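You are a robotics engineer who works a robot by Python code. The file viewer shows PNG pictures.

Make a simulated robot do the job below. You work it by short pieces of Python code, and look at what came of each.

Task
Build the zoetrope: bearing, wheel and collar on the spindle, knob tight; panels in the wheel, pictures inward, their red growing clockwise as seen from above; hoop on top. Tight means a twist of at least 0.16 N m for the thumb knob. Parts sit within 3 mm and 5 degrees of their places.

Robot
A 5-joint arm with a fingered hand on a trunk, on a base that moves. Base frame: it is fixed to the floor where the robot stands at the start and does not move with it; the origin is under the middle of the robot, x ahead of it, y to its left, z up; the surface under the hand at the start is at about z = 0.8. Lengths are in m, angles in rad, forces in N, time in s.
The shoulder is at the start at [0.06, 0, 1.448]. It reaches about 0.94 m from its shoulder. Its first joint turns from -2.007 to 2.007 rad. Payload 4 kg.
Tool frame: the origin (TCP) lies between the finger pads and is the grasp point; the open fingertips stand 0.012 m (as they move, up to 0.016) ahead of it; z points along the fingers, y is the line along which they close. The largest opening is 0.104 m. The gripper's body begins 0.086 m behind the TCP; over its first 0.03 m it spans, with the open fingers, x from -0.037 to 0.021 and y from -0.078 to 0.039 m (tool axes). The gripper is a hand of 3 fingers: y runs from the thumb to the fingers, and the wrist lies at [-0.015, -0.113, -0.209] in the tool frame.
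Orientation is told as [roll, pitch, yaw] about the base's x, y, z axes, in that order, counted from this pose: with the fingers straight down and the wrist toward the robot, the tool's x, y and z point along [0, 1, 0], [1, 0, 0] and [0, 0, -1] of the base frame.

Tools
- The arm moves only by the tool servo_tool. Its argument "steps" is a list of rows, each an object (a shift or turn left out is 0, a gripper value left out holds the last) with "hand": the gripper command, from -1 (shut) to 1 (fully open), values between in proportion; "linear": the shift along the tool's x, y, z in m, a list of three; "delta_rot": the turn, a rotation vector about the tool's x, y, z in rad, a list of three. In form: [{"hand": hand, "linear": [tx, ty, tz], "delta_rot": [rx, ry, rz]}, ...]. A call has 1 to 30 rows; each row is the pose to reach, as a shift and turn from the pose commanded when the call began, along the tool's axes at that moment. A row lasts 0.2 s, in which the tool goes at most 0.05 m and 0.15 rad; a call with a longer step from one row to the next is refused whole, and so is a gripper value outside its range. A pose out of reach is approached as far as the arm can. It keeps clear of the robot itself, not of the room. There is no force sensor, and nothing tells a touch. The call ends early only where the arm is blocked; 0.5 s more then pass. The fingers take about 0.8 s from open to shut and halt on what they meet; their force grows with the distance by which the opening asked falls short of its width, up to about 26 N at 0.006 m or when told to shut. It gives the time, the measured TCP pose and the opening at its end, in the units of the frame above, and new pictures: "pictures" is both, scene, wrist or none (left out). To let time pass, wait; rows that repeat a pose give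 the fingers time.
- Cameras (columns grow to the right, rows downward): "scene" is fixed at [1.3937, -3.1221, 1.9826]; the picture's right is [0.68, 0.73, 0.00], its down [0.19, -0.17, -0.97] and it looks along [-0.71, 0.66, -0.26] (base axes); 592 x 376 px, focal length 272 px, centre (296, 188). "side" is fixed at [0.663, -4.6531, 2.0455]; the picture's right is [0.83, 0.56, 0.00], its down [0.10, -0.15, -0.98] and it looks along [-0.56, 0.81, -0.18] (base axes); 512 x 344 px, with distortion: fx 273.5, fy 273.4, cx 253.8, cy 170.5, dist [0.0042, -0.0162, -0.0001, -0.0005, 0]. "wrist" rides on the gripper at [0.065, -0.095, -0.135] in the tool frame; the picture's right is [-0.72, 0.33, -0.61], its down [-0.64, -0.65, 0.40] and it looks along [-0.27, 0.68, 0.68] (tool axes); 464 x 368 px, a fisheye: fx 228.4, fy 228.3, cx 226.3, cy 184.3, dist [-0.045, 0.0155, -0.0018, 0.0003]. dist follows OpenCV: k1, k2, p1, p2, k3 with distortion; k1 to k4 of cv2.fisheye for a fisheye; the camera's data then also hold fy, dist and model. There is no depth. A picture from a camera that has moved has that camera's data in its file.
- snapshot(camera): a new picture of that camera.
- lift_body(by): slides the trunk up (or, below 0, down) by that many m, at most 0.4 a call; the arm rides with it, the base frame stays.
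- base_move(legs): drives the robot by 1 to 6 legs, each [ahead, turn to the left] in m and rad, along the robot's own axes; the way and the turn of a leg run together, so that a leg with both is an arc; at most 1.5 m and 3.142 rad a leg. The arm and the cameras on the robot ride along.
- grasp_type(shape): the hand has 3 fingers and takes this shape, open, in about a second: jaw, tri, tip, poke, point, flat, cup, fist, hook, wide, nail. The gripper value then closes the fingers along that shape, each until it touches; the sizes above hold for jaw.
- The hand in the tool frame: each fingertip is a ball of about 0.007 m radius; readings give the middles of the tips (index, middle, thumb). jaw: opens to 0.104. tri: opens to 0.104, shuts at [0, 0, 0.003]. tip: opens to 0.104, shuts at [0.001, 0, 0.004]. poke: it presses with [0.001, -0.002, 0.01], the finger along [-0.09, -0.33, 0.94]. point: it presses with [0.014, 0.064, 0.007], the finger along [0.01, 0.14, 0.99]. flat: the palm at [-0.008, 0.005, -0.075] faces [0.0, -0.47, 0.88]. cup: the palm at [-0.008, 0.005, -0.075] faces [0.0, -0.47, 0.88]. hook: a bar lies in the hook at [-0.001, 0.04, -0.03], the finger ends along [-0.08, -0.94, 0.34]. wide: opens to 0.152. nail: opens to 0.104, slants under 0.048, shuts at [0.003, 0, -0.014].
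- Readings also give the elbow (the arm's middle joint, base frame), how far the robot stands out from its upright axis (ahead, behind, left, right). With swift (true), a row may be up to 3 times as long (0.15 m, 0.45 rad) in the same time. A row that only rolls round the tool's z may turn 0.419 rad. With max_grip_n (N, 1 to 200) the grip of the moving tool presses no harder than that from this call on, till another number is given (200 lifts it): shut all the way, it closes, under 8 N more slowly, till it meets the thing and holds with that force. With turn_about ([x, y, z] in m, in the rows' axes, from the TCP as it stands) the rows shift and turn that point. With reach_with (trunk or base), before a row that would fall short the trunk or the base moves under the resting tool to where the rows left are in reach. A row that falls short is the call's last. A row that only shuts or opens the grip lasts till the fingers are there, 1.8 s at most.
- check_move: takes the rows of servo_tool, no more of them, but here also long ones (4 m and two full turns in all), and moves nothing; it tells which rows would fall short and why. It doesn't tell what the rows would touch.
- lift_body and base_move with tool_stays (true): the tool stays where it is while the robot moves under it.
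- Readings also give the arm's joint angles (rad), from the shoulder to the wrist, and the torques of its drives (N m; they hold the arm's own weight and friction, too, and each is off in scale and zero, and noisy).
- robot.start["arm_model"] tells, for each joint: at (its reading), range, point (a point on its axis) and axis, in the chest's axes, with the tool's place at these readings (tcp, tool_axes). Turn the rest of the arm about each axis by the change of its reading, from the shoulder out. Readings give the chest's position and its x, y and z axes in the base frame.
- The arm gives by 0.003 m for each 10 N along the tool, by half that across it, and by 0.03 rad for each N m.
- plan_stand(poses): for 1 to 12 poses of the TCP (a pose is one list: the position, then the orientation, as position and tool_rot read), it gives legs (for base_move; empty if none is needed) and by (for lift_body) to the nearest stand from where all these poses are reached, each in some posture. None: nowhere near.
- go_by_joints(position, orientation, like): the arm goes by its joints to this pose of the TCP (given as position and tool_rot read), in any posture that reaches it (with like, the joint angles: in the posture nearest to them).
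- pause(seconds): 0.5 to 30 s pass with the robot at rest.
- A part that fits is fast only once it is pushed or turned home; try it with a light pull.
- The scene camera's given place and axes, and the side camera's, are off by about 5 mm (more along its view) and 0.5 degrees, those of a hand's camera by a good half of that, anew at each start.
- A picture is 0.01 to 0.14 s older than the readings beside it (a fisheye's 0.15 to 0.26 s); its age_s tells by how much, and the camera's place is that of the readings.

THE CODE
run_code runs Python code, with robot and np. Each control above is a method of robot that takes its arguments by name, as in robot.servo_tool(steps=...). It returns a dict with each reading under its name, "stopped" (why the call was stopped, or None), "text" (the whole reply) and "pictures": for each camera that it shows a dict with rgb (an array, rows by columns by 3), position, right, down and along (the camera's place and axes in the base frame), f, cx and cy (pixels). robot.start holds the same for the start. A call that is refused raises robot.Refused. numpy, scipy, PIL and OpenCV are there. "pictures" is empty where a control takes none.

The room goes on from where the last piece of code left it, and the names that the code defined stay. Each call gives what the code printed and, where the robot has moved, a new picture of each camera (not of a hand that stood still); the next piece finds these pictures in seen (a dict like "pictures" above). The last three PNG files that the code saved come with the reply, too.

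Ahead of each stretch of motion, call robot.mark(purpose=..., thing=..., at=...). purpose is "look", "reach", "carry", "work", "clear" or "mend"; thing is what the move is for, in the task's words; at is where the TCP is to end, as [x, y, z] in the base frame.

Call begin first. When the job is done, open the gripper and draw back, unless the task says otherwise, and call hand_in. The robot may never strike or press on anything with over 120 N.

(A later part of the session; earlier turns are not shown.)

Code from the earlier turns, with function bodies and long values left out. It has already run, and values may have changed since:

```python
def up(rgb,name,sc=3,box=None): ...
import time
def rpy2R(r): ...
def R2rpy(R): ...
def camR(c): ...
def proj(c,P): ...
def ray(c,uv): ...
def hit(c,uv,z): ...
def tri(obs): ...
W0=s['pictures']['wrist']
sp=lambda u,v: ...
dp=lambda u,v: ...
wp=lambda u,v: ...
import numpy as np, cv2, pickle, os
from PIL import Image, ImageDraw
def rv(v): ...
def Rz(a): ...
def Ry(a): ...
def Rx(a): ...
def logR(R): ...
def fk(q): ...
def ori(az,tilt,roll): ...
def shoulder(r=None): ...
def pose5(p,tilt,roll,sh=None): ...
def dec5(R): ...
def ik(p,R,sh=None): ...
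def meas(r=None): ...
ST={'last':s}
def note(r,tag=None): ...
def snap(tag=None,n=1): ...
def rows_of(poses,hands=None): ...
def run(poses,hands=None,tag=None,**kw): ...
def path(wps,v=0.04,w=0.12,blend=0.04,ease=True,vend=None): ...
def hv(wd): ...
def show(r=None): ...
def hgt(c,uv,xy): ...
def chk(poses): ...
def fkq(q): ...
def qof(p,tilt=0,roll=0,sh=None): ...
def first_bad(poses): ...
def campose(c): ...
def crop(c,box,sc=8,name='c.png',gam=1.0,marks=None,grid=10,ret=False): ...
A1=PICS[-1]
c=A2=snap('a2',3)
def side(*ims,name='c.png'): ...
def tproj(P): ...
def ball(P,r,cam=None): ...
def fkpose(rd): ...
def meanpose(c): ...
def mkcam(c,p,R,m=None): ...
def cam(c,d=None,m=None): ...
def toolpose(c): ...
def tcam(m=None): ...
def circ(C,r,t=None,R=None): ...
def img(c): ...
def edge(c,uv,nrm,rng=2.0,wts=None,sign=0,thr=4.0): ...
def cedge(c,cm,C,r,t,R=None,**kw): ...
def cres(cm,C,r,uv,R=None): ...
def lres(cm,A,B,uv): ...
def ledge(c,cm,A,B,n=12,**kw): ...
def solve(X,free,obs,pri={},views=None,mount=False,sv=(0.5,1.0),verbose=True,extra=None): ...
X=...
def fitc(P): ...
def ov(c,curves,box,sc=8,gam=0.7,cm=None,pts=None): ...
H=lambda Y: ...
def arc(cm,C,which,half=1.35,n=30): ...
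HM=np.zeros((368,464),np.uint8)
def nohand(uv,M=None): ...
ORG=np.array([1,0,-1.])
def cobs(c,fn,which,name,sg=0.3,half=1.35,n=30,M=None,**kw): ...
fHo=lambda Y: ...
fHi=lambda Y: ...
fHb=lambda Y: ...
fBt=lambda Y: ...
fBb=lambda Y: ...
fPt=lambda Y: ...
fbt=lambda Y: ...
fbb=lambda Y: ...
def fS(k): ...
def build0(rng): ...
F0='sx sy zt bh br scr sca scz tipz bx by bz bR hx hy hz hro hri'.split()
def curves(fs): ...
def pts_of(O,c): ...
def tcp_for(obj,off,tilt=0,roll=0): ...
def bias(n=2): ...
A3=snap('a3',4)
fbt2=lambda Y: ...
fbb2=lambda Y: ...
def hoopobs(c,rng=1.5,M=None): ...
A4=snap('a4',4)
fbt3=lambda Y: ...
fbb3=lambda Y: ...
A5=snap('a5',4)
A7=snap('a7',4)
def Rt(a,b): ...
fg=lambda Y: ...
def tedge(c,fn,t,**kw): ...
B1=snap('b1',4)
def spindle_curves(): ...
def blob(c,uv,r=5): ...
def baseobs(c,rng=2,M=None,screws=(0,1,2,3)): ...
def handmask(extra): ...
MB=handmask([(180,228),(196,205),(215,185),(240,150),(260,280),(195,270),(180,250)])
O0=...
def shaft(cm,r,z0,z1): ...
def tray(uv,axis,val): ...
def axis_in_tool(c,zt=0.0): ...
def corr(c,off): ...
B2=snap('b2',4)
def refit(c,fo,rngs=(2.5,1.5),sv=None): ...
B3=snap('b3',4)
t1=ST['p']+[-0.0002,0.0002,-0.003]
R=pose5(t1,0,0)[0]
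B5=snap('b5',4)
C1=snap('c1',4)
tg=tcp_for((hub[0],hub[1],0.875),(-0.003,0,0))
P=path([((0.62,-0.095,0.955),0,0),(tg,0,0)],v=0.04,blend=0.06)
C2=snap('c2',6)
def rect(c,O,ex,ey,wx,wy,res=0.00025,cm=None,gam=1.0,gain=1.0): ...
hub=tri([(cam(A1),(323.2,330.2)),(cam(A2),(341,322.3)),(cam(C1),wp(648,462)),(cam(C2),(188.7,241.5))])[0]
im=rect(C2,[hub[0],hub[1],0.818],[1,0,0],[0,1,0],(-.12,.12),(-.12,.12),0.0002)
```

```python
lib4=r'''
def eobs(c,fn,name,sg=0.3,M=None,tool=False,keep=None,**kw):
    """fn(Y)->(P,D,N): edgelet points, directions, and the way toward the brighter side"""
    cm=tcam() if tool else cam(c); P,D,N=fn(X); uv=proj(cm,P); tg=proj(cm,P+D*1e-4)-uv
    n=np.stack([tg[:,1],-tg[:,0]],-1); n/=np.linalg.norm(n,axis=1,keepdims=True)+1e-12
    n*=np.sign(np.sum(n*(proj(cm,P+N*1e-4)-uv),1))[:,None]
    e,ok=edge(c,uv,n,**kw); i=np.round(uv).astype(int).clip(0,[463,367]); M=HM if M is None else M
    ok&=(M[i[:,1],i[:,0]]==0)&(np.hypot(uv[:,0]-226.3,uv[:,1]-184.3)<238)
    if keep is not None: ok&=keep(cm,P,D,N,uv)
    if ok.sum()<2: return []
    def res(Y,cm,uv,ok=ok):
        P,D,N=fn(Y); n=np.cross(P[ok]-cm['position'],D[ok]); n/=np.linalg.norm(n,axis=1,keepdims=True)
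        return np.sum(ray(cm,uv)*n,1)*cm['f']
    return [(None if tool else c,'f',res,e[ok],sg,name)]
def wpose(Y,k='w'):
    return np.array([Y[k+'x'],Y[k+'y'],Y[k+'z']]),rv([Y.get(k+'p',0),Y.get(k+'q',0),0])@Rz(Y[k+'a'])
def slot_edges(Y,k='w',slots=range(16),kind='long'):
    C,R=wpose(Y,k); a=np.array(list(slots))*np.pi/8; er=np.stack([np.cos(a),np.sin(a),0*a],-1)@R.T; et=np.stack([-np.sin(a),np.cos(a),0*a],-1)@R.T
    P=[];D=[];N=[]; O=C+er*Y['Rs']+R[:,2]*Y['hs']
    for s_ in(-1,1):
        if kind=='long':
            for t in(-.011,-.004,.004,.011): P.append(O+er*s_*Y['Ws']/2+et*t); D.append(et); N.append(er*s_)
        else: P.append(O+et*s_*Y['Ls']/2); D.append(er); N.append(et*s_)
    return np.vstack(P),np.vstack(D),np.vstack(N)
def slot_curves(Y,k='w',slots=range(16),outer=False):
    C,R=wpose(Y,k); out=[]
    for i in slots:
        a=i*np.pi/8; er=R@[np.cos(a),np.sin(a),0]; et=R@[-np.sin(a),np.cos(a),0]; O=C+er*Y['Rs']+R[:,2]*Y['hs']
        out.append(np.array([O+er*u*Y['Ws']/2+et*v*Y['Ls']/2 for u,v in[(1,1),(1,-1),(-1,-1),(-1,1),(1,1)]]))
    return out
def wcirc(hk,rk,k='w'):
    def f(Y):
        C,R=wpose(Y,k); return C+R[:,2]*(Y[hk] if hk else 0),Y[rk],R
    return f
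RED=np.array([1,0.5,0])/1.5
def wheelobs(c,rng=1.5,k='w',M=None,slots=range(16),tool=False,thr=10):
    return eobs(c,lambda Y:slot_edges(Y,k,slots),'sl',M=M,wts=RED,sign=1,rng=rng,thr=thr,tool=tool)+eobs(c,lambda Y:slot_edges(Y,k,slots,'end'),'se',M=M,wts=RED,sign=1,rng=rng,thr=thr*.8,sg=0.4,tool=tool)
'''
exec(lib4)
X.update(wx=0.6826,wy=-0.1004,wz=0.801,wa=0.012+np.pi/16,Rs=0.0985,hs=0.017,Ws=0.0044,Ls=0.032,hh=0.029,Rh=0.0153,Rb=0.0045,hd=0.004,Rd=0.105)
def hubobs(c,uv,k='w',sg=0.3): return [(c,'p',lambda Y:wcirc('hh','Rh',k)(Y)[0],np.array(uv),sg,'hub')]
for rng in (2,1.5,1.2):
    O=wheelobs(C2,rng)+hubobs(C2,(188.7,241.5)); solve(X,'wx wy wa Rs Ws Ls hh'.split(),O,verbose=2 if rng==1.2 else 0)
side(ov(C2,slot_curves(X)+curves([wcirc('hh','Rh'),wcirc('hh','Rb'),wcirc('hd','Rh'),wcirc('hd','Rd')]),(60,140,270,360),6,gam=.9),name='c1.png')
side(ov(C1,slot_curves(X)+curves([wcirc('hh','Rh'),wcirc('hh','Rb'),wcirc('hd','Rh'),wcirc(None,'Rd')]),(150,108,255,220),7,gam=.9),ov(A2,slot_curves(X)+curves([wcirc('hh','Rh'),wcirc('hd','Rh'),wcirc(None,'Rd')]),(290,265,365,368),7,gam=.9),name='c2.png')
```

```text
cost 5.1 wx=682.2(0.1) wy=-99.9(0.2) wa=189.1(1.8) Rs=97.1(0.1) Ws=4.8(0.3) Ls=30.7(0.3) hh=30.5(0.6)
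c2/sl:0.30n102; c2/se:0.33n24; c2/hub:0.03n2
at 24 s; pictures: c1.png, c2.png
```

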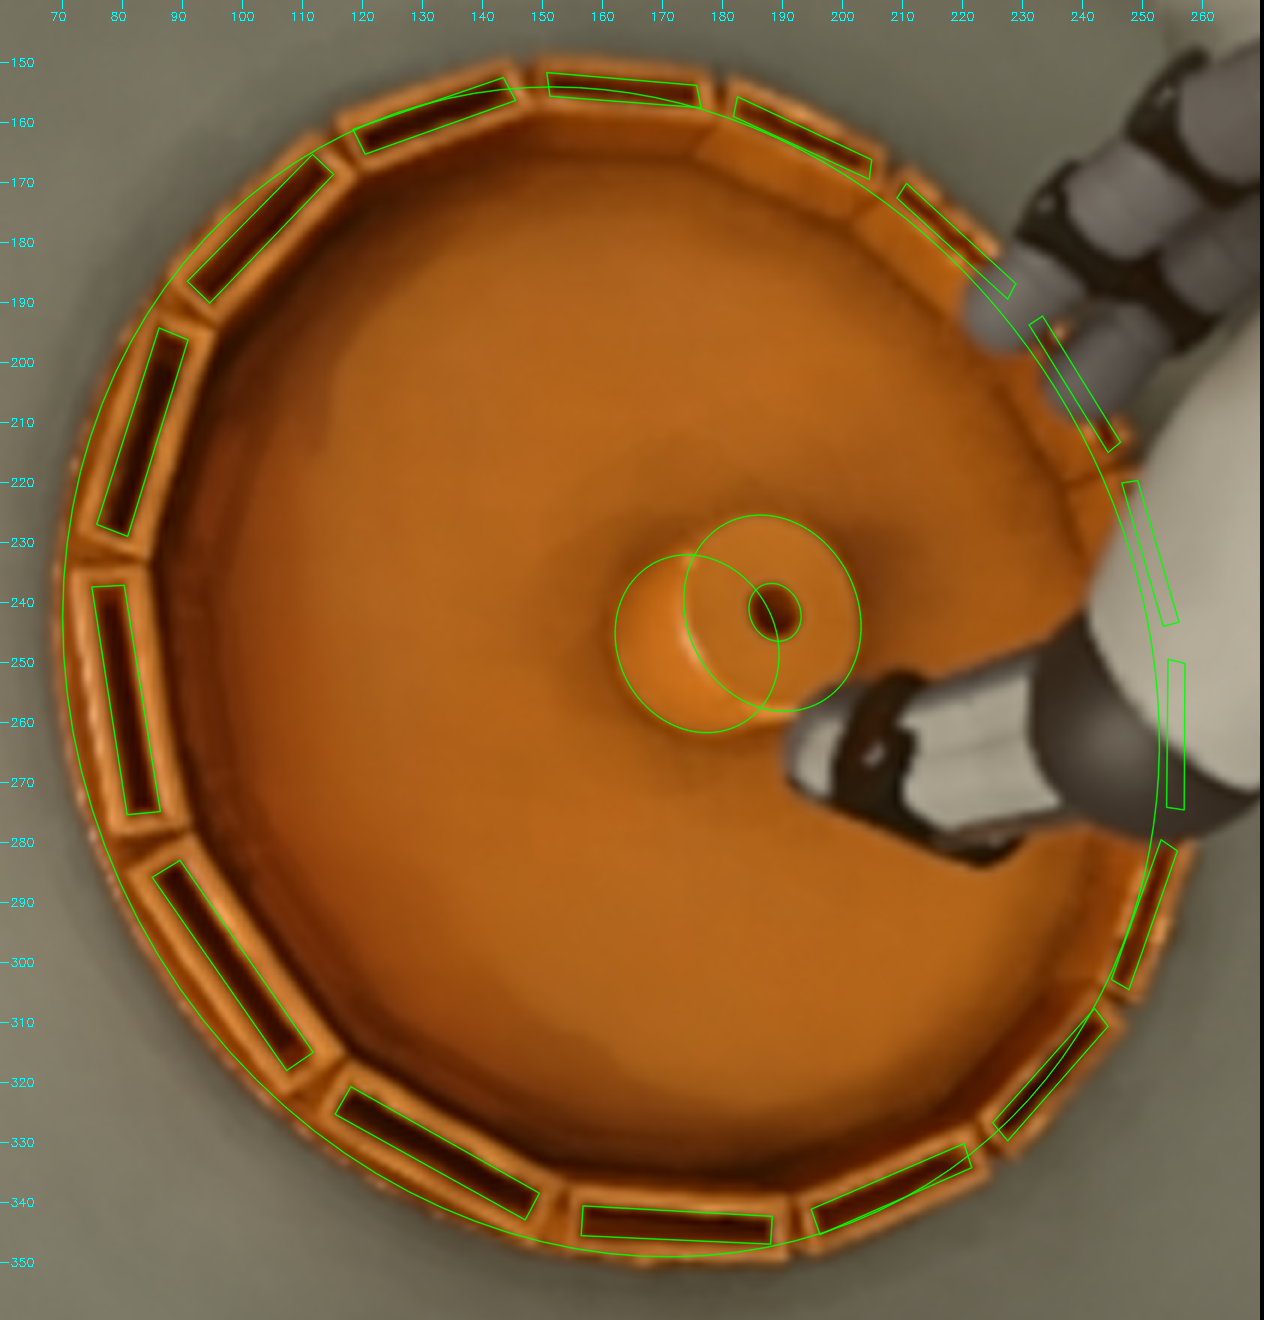

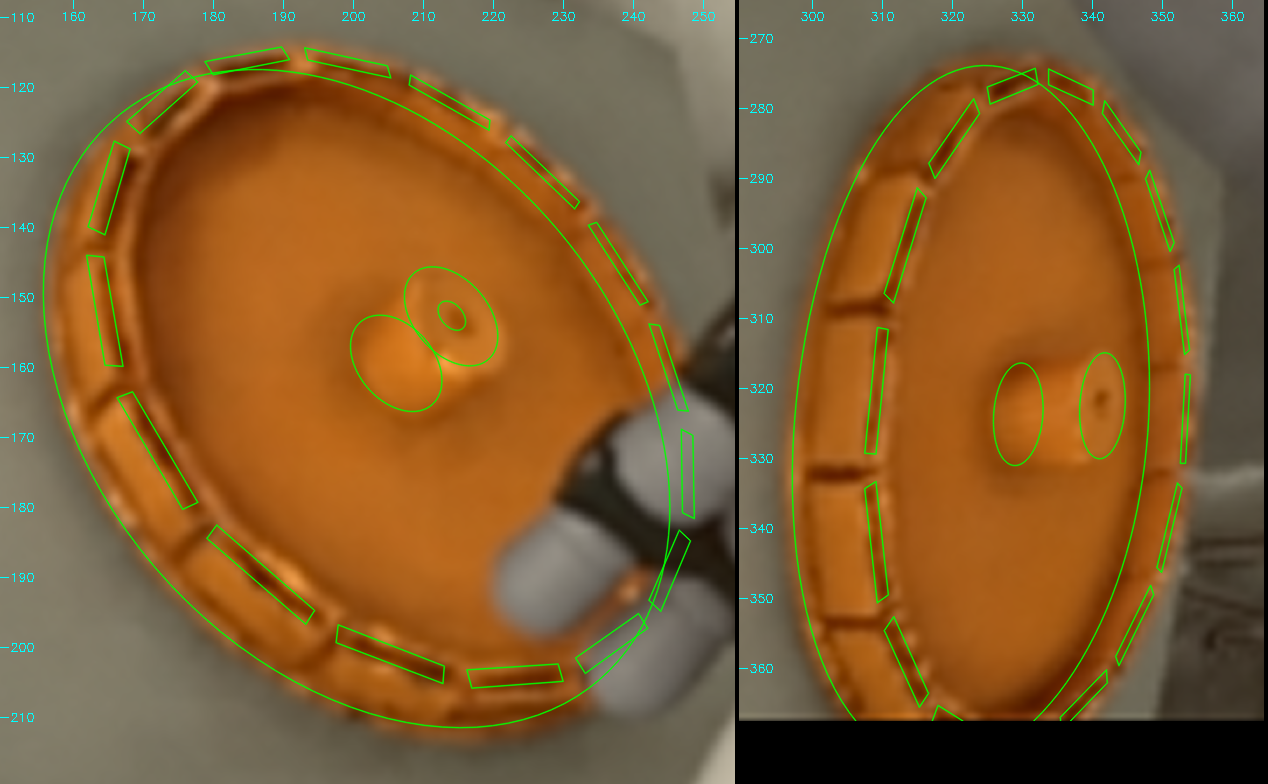

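```python
X['wz']=X['zt']
def wcirc0(Y): return (np.array([Y['wx'],Y['wy'],Y['zt']]),Y['Rd'])
def silobs(c,rng,M=None): return cobs(c,wcirc0,'near','Wb',wts=ORG,sign=-1,rng=rng,thr=6,M=M,sg=0.5,half=1.1)
X.update(cx=0.704,cy=0.198,cz=0.81)
fcl=lambda Y:np.array([Y['cx'],Y['cy'],Y['cz']])
O1=O0+baseobs(B1,1.5,M=MB)+hoopobs(B1,1.5,M=MB)
for c,sc in [(B2,(0,1,2)),(B3,(0,1,2)),(B5,(0,1,2))]: O1+=baseobs(c,1.5,M=MB,screws=sc)+hoopobs(c,1.5,M=MB)
O1+=[(c,'p',fcl,np.array(uv),0.5,'col') for c,uv in [(W0,(339.2,333.2)),(A2,(258,190)),(C1,wp(273,216))]]
V=[W0,A1,A2,A3,A4,A5,A7,B1,B2,B3,B5,C1,C2]
for v in V: v['sv']=(0.7,1.3)
t0=time.time()
X['hs']=0.015
for rng in (2,1.3):
    O=wheelobs(C2,rng+.5)+hubobs(C2,(188.7,241.5)); solve(X,'wx wy wa Rs Ws Ls hh'.split(),O,verbose=0)
O=hubobs(C1,wp(648,462)); solve(X,[],O,views=[C1],verbose=0)
for rng in (1.3,1.0):
    O=O1+wheelobs(C2,rng)+hubobs(C2,(188.7,241.5))+wheelobs(C1,rng,thr=12)+wheelobs(A2,rng,thr=12)+hubobs(C1,wp(648,462),sg=.4)+hubobs(A2,(341,322.3),sg=.5)+hubobs(A1,(323.2,330.2),sg=.5)+silobs(C1,2.5)+silobs(A2,2.5)+silobs(A1,2.5)+silobs(C2,2.5)
    solve(X,F0+'wx wy wa Rs Ws Ls hh hs Rd cx cy cz'.split(),O,views=V,mount=True,verbose=2 if rng==1.0 else 0)
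print(time.time()-t0)
side(ov(C1,slot_curves(X)+curves([wcirc('hh','Rh'),wcirc('hh','Rb'),wcirc('hd','Rh'),wcirc0]),(150,108,255,220),7,gam=.9),ov(A2,slot_curves(X)+curves([wcirc('hh','Rh'),wcirc('hd','Rh'),wcirc0]),(290,265,365,368),7,gam=.9),name='c2.png')
```

```text
cost 118.4 sx=308.4(0.7) sy=192.2(0.6) zt=800.8(1.0) bh=5.3(0.5) br=60.1(0.2) scr=45.5(0.1) sca=1189.4(2.9) scz=810.7(1.0) tipz=909.9(1.2) bx=530.0(1.2) by=207.4(0.6) bz=810.4(1.8) bR=18.7(0.2) hx=531.9(1.0) hy=411.3(0.7) hz=812.2(0.9) hro=106.5(0.3) hri=91.6(0.2) wx=682.4(1.0) wy=-100.8(0.9) wa=190.4(2.4) Rs=97.3(0.3) Ws=4.8(0.2) Ls=30.3(0.3) hh=30.1(1.1) hs=16.7(1.0) Rd=106.9(0.4) cx=701.0(2.4) cy=198.0(0.9) cz=810.5(1.8)
mount [-0.82 -0.85  0.6   5.63  1.92  0.75] [0.52 0.75 0.8  0.88 0.77 1.57]
start/Ho:0.15n15; start/Hi:0.10n16; start/Hb:0.57n11; a1/Ho:0.14n22; a1/Hi:0.13n30; a1/Hb:0.60n27; a2/Ho:0.12n30; a2/Hi:0.17n30; a2/Hb:0.75n25; a1/Bt:0.20n30; a1/Bb:0.30n29; start/Bt:0.66n13; start/Bb:0.10n13; a2/bt:0.50n58; start/s0:0.14n2; start/s1:0.15n2; a1/s0:0.21n2; a1/s1:0.10n2; a1/s2:0.20n2; a1/s3:0.20n2; start/tip:0.54n2; a1/tip:0.56n2; start/b:0.20n2; a2/b:0.59n2; -/idx:0.25n2; -/mid:0.42n2; -/th:0.68n2; a3/Ho:0.09n27; a3/Hi:0.17n30; a4/Ho:0.07n30; a4/Hi:0.32n30; a5/Ho:0.09n30; a5/Hi:0.27n30; a7/Ho:0.11n30; a7/Hi:0.23n30; b1/Bt:0.13n11; b1/Bb:0.38n28; b1/s0:0.06n2; b1/s1:0.06n2; b1/s2:0.24n2; b1/s3:0.11n2; b1/Ho:0.11n29; b1/Hi:0.15n28; b2/Bt:0.17n9; b2/Bb:0.29n28; b2/s0:0.17n2; b2/s1:0.05n2; b2/s2:0.13n2; b2/Ho:0.16n29; b2/Hi:0.08n27; b3/Bt:0.16n8; b3/Bb:0.28n28; b3/s0:0.21n2; b3/s1:0.13n2; b3/s2:0.13n2; b3/Ho:0.13n29; b3/Hi:0.09n29; b5/Bb:0.51n26; b5/s0:0.15n2; b5/s1:0.15n2; b5/s2:0.33n2; b5/Ho:0.14n27; b5/Hi:0.20n14; start/col:0.48n2; a2/col:0.27n2; c1/col:0.14n2; c2/sl:0.29n101; c2/se:0.40n24; c2/hub:0.05n2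; c1/sl:0.30n85; c1/se:0.45n17; a2/sl:0.23n64; a2/se:0.30n10; c1/hub:0.18n2; a2/hub:0.25n2; a1/hub:0.13n2; c1/Wb:0.24n30; a2/Wb:0.23n25; a1/Wb:0.22n29; c2/Wb:0.32n30
start [-0.4  0.3  0.1  0.2  0.2 -0.1]; a1 [-0.5  1.2 -0.4  2.   0.1  0.7]; a2 [-1.5 -0.   0.4 -0.3  0.9  0.7]; a3 [ 0.   0.5  0.1 -0.2  0.3 -0. ]; a4 [ 1.2 -0.6  0.4 -0.2 -0.3 -0.6]; a5 [-0.2 -0.1  0.6  0.3  0.2  0.1]; a7 [ 0.3  0.4 -1.5 -1.3  0.4 -0.1]; b1 [ 0.3 -0.5  1.   0.7 -0.8 -1.8]; b2 [ 0.3 -0.3  0.7  0.4 -0.9  0.2]; b3 [ 0.2 -0.6  1.1  0.1 -0.7  0.2]; b5 [ 0.  -0.9 -2.7 -2.3  1.5 -0.6]; c1 [ 0.1  1.6  0.   0.9 -0.4  1. ]; c2 [ 0.2 -1.   0.  -0.3  0.1  0.4]; 
56.37983298301697
at 24 s; pictures: c2.png
```

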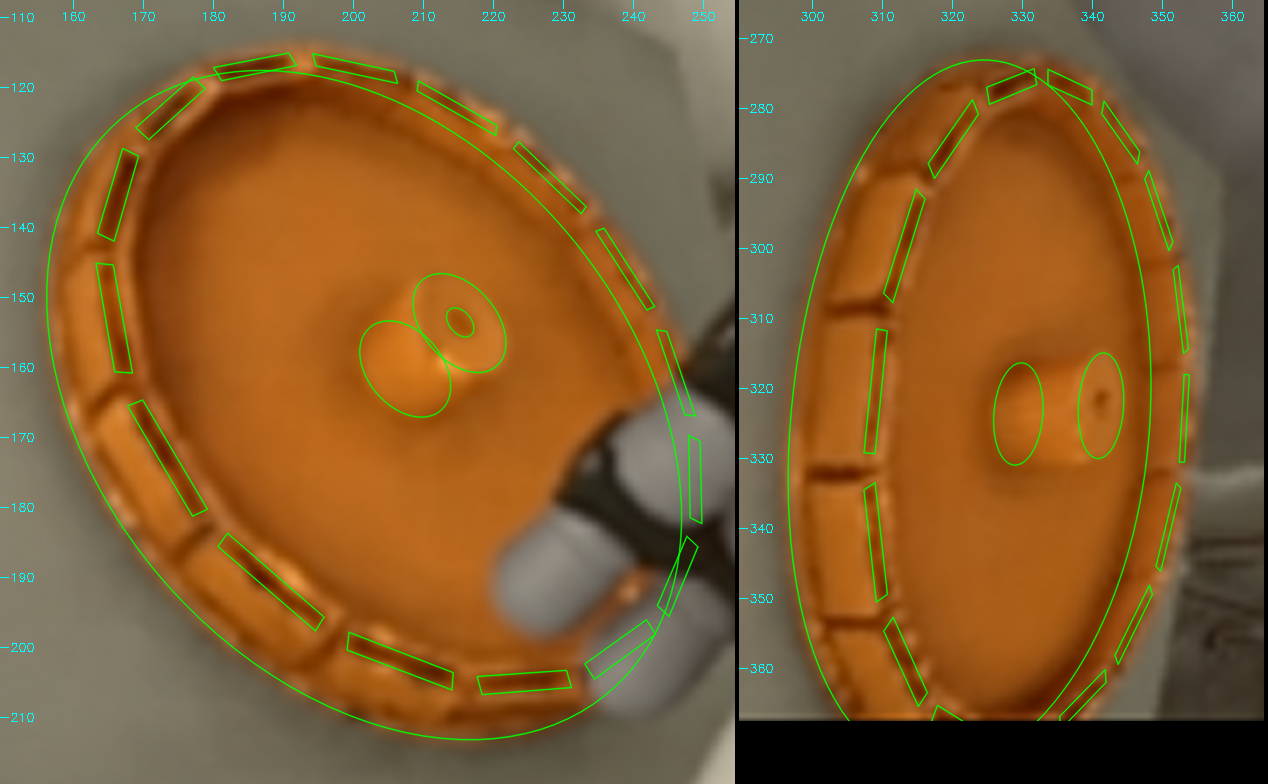

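```python
def soft(P,frac=0.15):
    """split the last step so that the arm glides in and the picture after it is fresh"""
    a=P[-2] if len(P)>1 else (ST['p'],ST['R']); b=P[-1]
    return P[:-1]+[(b[0]+(a[0]-b[0])*frac,b[1]@rv(logR(b[1].T@a[1])*frac)),b]
def bias1(c): return toolpose(c)[0]-c['read']['cmd'][0]
print(bias1(C2))
tg=tcp_for((X['wx'],X['wy'],0.8225),(-0.003,-0.0003,0))-bias1(C2)*[.5,.5,0]
r=run(soft(path([(tg+[0,0,0.025],0,0),(tg,0,0)],v=0.022,blend=0.01))); show(); C3=snap('c3',4)
X['wz']=X['zt']
O=refit(C3,lambda c,g:wheelobs(c,g),rngs=(2,1.2)); p,R=toolpose(C3); print(R.T@(wpose(X)[0]-p))
side(ov(C3,slot_curves(X)+curves([wcirc('hh','Rh'),wcirc('hd','Rh')]),(70,100,290,340),4,gam=.9))
```

```text
[ 0.0004 -0.0017 -0.0006]
t 26.0 pos [ 0.683  -0.0976  0.8223] cmd [ 0.6831 -0.0971  0.8225] d(mm) [-0.1 -0.5 -0.2] dR(mrad) [-0.6  2.1 -2.6] az,tilt,roll [-0.182 -0.002 -0.002] w 0.0557
  q [0.178, 1.817, 0.0, 0.845, 0.0, -0.164, 0.002] tau [-0.01, -19.58, -0.62, -5.88, -0.02, -0.85, -0.02] base [-0.0009, 0.0002, 0.004] chest [-0.0002, 0.0001, 1.4476]
cost 11.1 
c3/sl:0.43n98; c3/se:0.39n24
c3 [ 1.  -0.6  0.1  0.1 -0.4 -0.1]; 
[-0.0032 -0.0015  0.0212]
at 26 s; pictures: scene, wrist, side, c.png
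```

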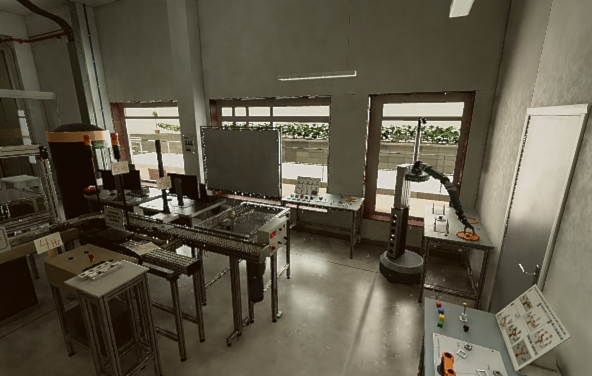

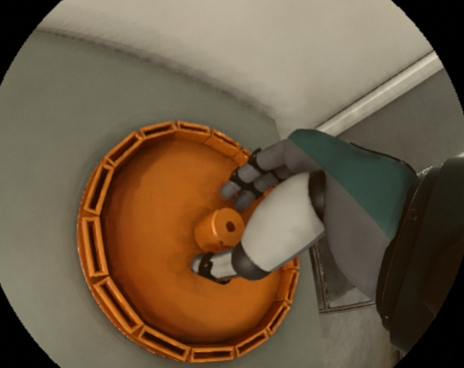

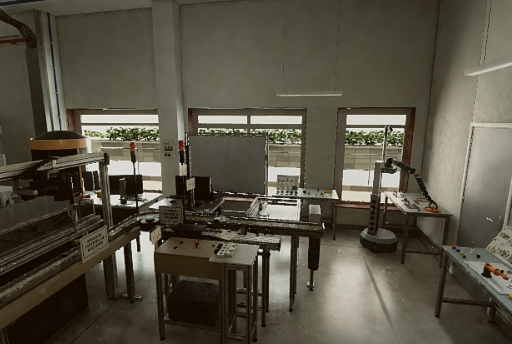

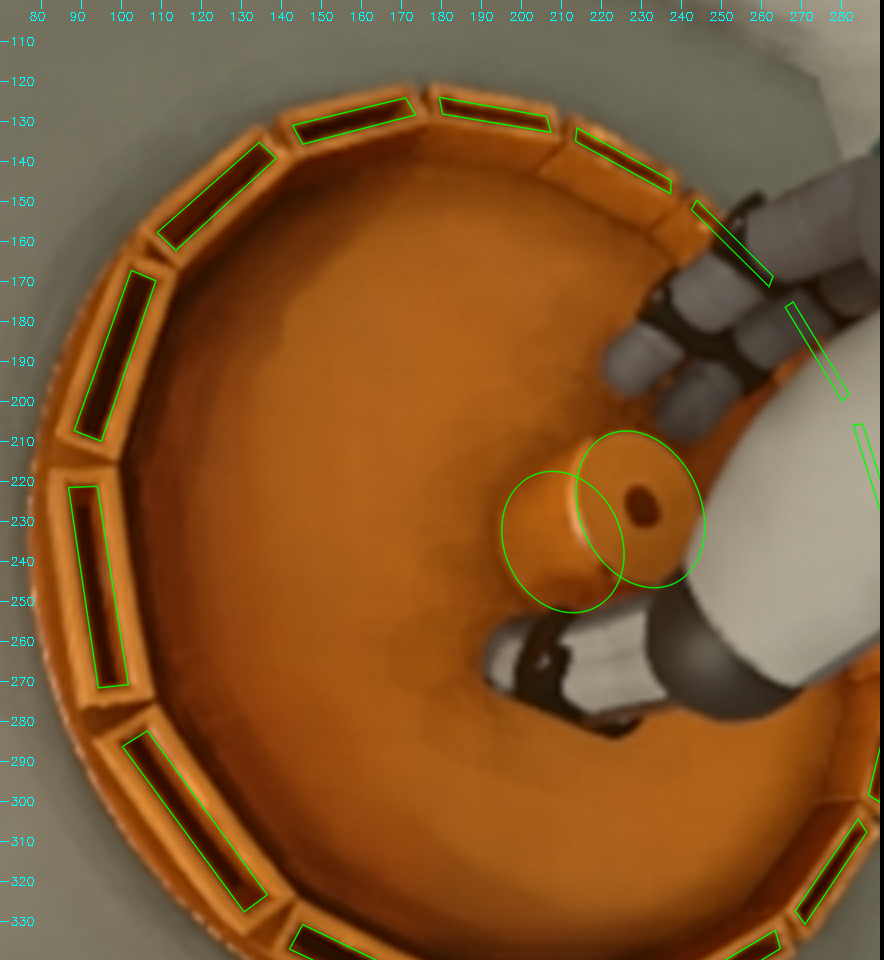

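```python
tg=ST['p']-ST['R']@[0,0.0008,0]; R=pose5(tg,0,0)[0]
r=run([(tg,R),(tg,R),(tg,R)],[hv(0.04),-1,-1],max_grip_n=22); show(); print(r['fingertips'])
robot.mark(purpose='carry',thing='wheel',at=[0.306,0.195,0.875])
r=run(soft(path([(tg+[-0.002,0,0.035],0,0)],v=0.018))); show(); print(r['fingertips']); C4=snap('c4',4)
p,R=toolpose(C3); C,Rw=wpose(X); Rl=R.T@Rw; Cl=R.T@(C-p)
# wheel pose in the tool frame: flip about x so that z is up
FL=np.diag([1,-1,-1.])
def wpose(Y,k='w'):
    R=rv([Y.get(k+'p',0),Y.get(k+'q',0),0])@Rz(Y[k+'a'])
    return np.array([Y[k+'x'],Y[k+'y'],Y[k+'z']]),(FL@R if k=='v' else R)
a=FL@Rl; X.update(vx=Cl[0],vy=0.0,vz=Cl[2],va=np.arctan2(a[1,0],a[0,0]),vp=0.0,vq=0.0)
def heldwheel(c,rngs=(3,2,1.2)):
    for g in rngs:
        O=wheelobs(c,g,'v',tool=True,M=MB); solve(X,'vx vy vz va vp vq'.split(),O,verbose=2 if g==rngs[-1] else 0)
    return O
O=heldwheel(C4)
side(ov(C4,slot_curves(X,'v')+curves([wcirc('hh','Rh','v'),wcirc('hh','Rb','v'),wcirc('hd','Rh','v')]),(70,100,290,340),4,gam=.9,cm=tcam()))
```

```text
t 28.5 pos [ 0.6835 -0.0968  0.8212] cmd [ 0.6823 -0.097   0.8225] d(mm) [ 1.2  0.2 -1.3] dR(mrad) [-1.   0.2 -2.4] az,tilt,roll [-0.182  0.    -0.002] w 0.025
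  q [0.178, 1.813, 0.0, 0.85, 0.0, -0.169, 0.0] tau [0.16, -20.07, -0.68, -5.83, 0.03, -0.83, 0.01] base [-0.0009, 0.0002, 0.004] chest [-0.0002, 0.0001, 1.4476]
[[0.0067, 0.0166, 0.004], [-0.0107, 0.0182, 0.0029], [0.0002, -0.02, 0.0023]]
t 29.7 pos [ 0.6818 -0.0981  0.8579] cmd [ 0.6803 -0.097   0.8575] d(mm) [ 1.5 -1.1  0.4] dR(mrad) [-1.   0.2 -1.9] az,tilt,roll [-0.182  0.    -0.002] w 0.0239
  q [0.18, 1.677, 0.0, 1.038, 0.0, -0.22, 0.0] tau [0.12, -20.56, -0.49, -6.52, -0.03, -0.93, 0.02] base [-0.0009, 0.0002, 0.004] chest [0.0001, 0.0001, 1.4476]
[[0.0067, 0.0166, 0.004], [-0.0113, 0.0175, 0.0041], [-0.0001, -0.0209, 0.0022]]
cost 5.8 vx=-2.8(0.1) vy=0.2(0.2) vz=21.6(0.2) va=-1213.0(1.9) vp=4.7(3.5) vq=-11.8(3.1)
-/sl:0.40n96; -/se:0.23n22
at 30 s; pictures: scene, wrist, side, c.png
```

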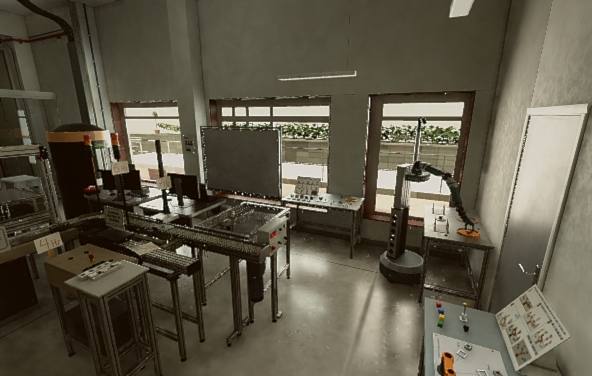

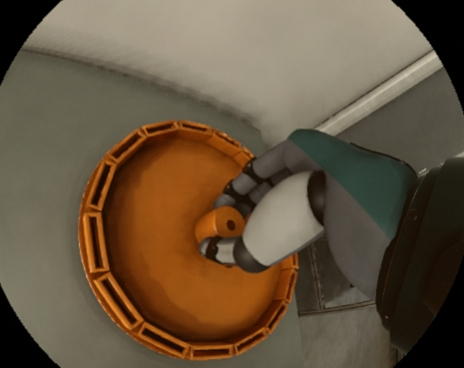

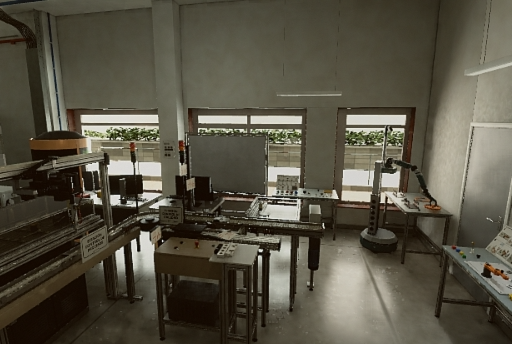

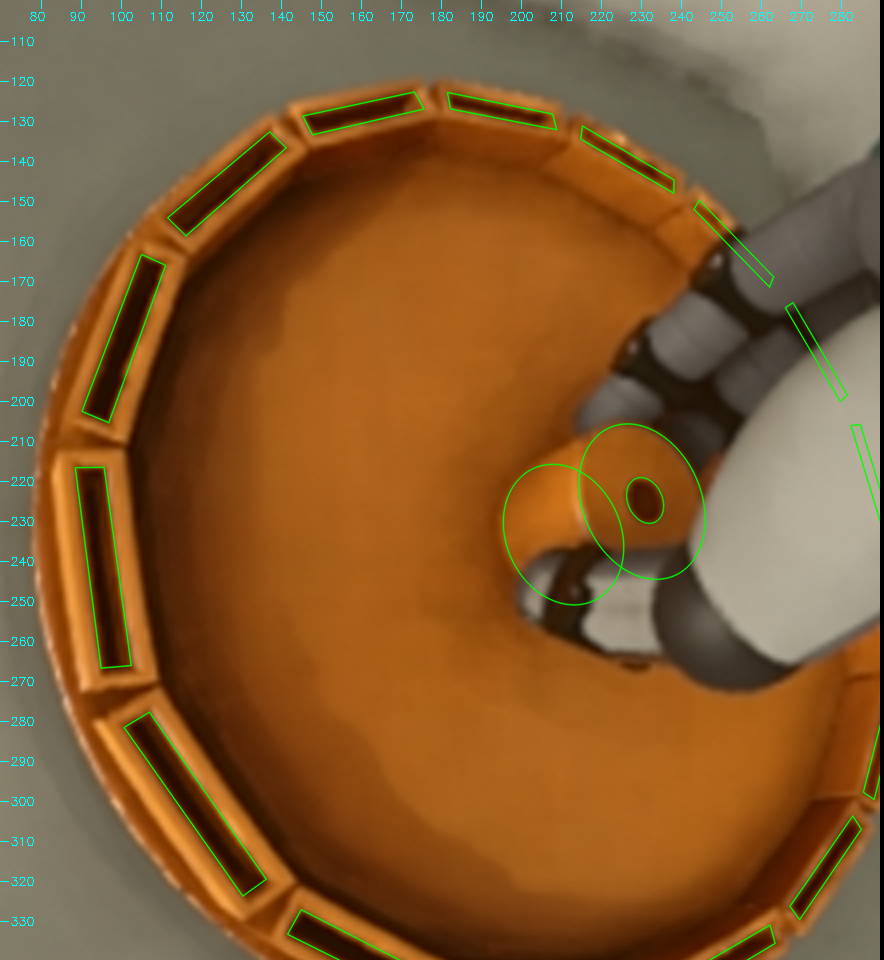

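```python
OFF=np.array([X['vx'],X['vy'],X['vz']])
tg=tcp_for((X['sx'],X['sy'],0.9175),OFF)-np.array([0.0003,0,0])
P=soft(path([((0.665,-0.09,0.955),0,0),((0.36,0.15,0.965),0,0),(tg+[0,0,0.012],0,0),(tg,0,0)],v=0.036,blend=[0.06,0.04,0.008])); print(len(P),first_bad(P))
r=run(P); show(); print(r['fingertips']); C5=snap('c5',5)
O=heldwheel(C5); up(C5['rgb'],'w.png',2.5)
crop(B1,(0,10,115,185),7,'c1.png',gam=.6)
```

```text
18 (None, None)
t 33.7 pos [0.3086 0.1941 0.9387] cmd [0.3063 0.1943 0.9391] d(mm) [ 2.3 -0.2 -0.4] dR(mrad) [-1.6 -1.2 -1.9] az,tilt,roll [ 0.615  0.    -0.003] w 0.0239
  q [-0.618, 1.375, 0.0, 2.272, 0.0, -1.15, -0.002] tau [-0.13, -14.86, -0.47, 1.45, 0.0, -0.95, 0.02] base [-0.0009, 0.0002, 0.004] chest [-0.0004, 0.0005, 1.4476]
[[0.006, 0.0175, 0.0029], [-0.0113, 0.0175, 0.0041], [-0.0001, -0.0209, 0.0022]]
cost 7.7 vx=-2.3(0.2) vy=0.5(0.2) vz=22.0(0.2) va=-1212.3(1.9) vp=5.6(3.6) vq=-29.6(3.1)
-/sl:0.40n97; -/se:0.44n24
at 34 s; pictures: scene, wrist, side, w.png, c1.png
```

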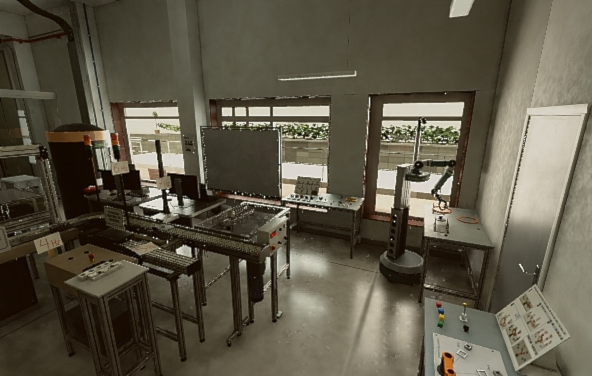

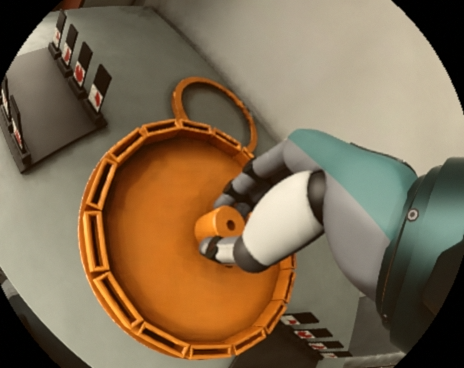

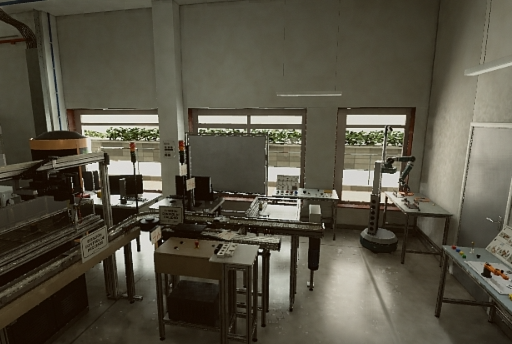

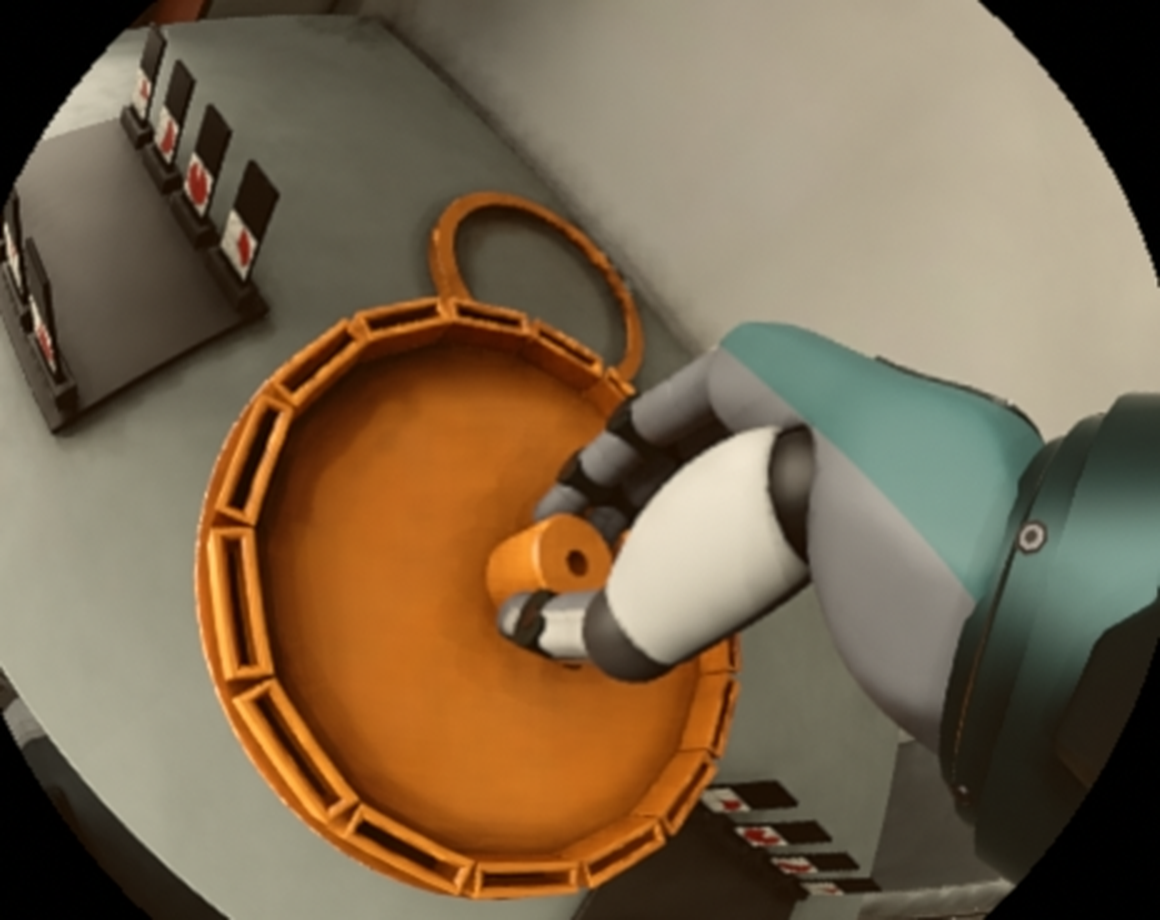

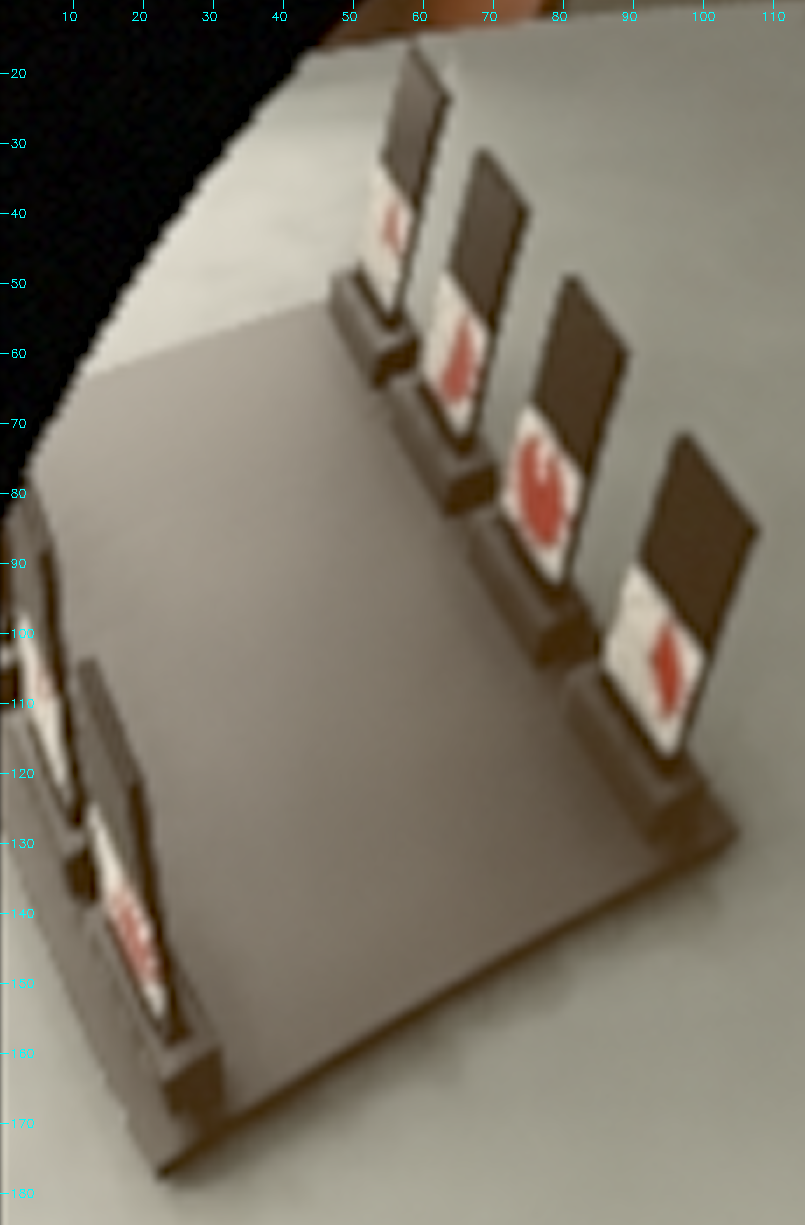

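```python
for a,b in [((97.3,71.3),wp(690,637)),((108,85.3),wp(714,676)),((81,48.8),wp(640,567)),((89.5,59.8),wp(662,602)),((58.5,16),wp(560,452)),((90.3,90.2),wp(644,677)),((100,103.3),wp(671,712)),((94.5,117.5),wp(640,744)),((22.3,177.8),wp(445,808)),((105,128.5),wp(637,783))]:
    print(tri([(cam(B1),a),(cam(W0),b)]))
crop(W0,(100,125,245,275),8,'c1.png',gam=.7)
crop(C1,(70,222,270,362),6,'c2.png',gam=.5)
```

```text
(array([0.2631, 0.4219, 0.8931]), [array([-0.0242, -0.1022]), array([0.0003, 0.0869])])
(array([0.2767, 0.3997, 0.8894]), [array([-0.1361, -0.4935]), array([0.0232, 0.4137])])
(array([0.2412, 0.4731, 0.8927]), [array([-0.0122, -0.0643]), array([-0.0038,  0.0565])])
(array([0.2543, 0.451 , 0.8899]), [array([-0.0365, -0.1711]), array([-0.0047,  0.1486])])
(array([0.1978, 0.5775, 0.8917]), [array([-0.0347, -0.2583]), array([-0.0372,  0.2347])])
(array([0.2627, 0.4252, 0.8546]), [array([0.0199, 0.0718]), array([-0.0024, -0.0634])])
(array([0.274 , 0.3992, 0.8561]), [array([-0.206, -0.644]), array([0.0518, 0.5605])])
(array([0.271 , 0.3947, 0.8303]), [array([-0.0958, -0.2791]), array([0.0279, 0.2484])])
(array([0.1569, 0.3327, 0.8036]), [array([-0.1647, -0.367 ]), array([0.0498, 0.3767])])
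(array([0.2955, 0.3959, 0.7987]), [array([0.0104, 0.0286]), array([-0.0037, -0.0256])])
at 34 s; pictures: c1.png, c2.png
```

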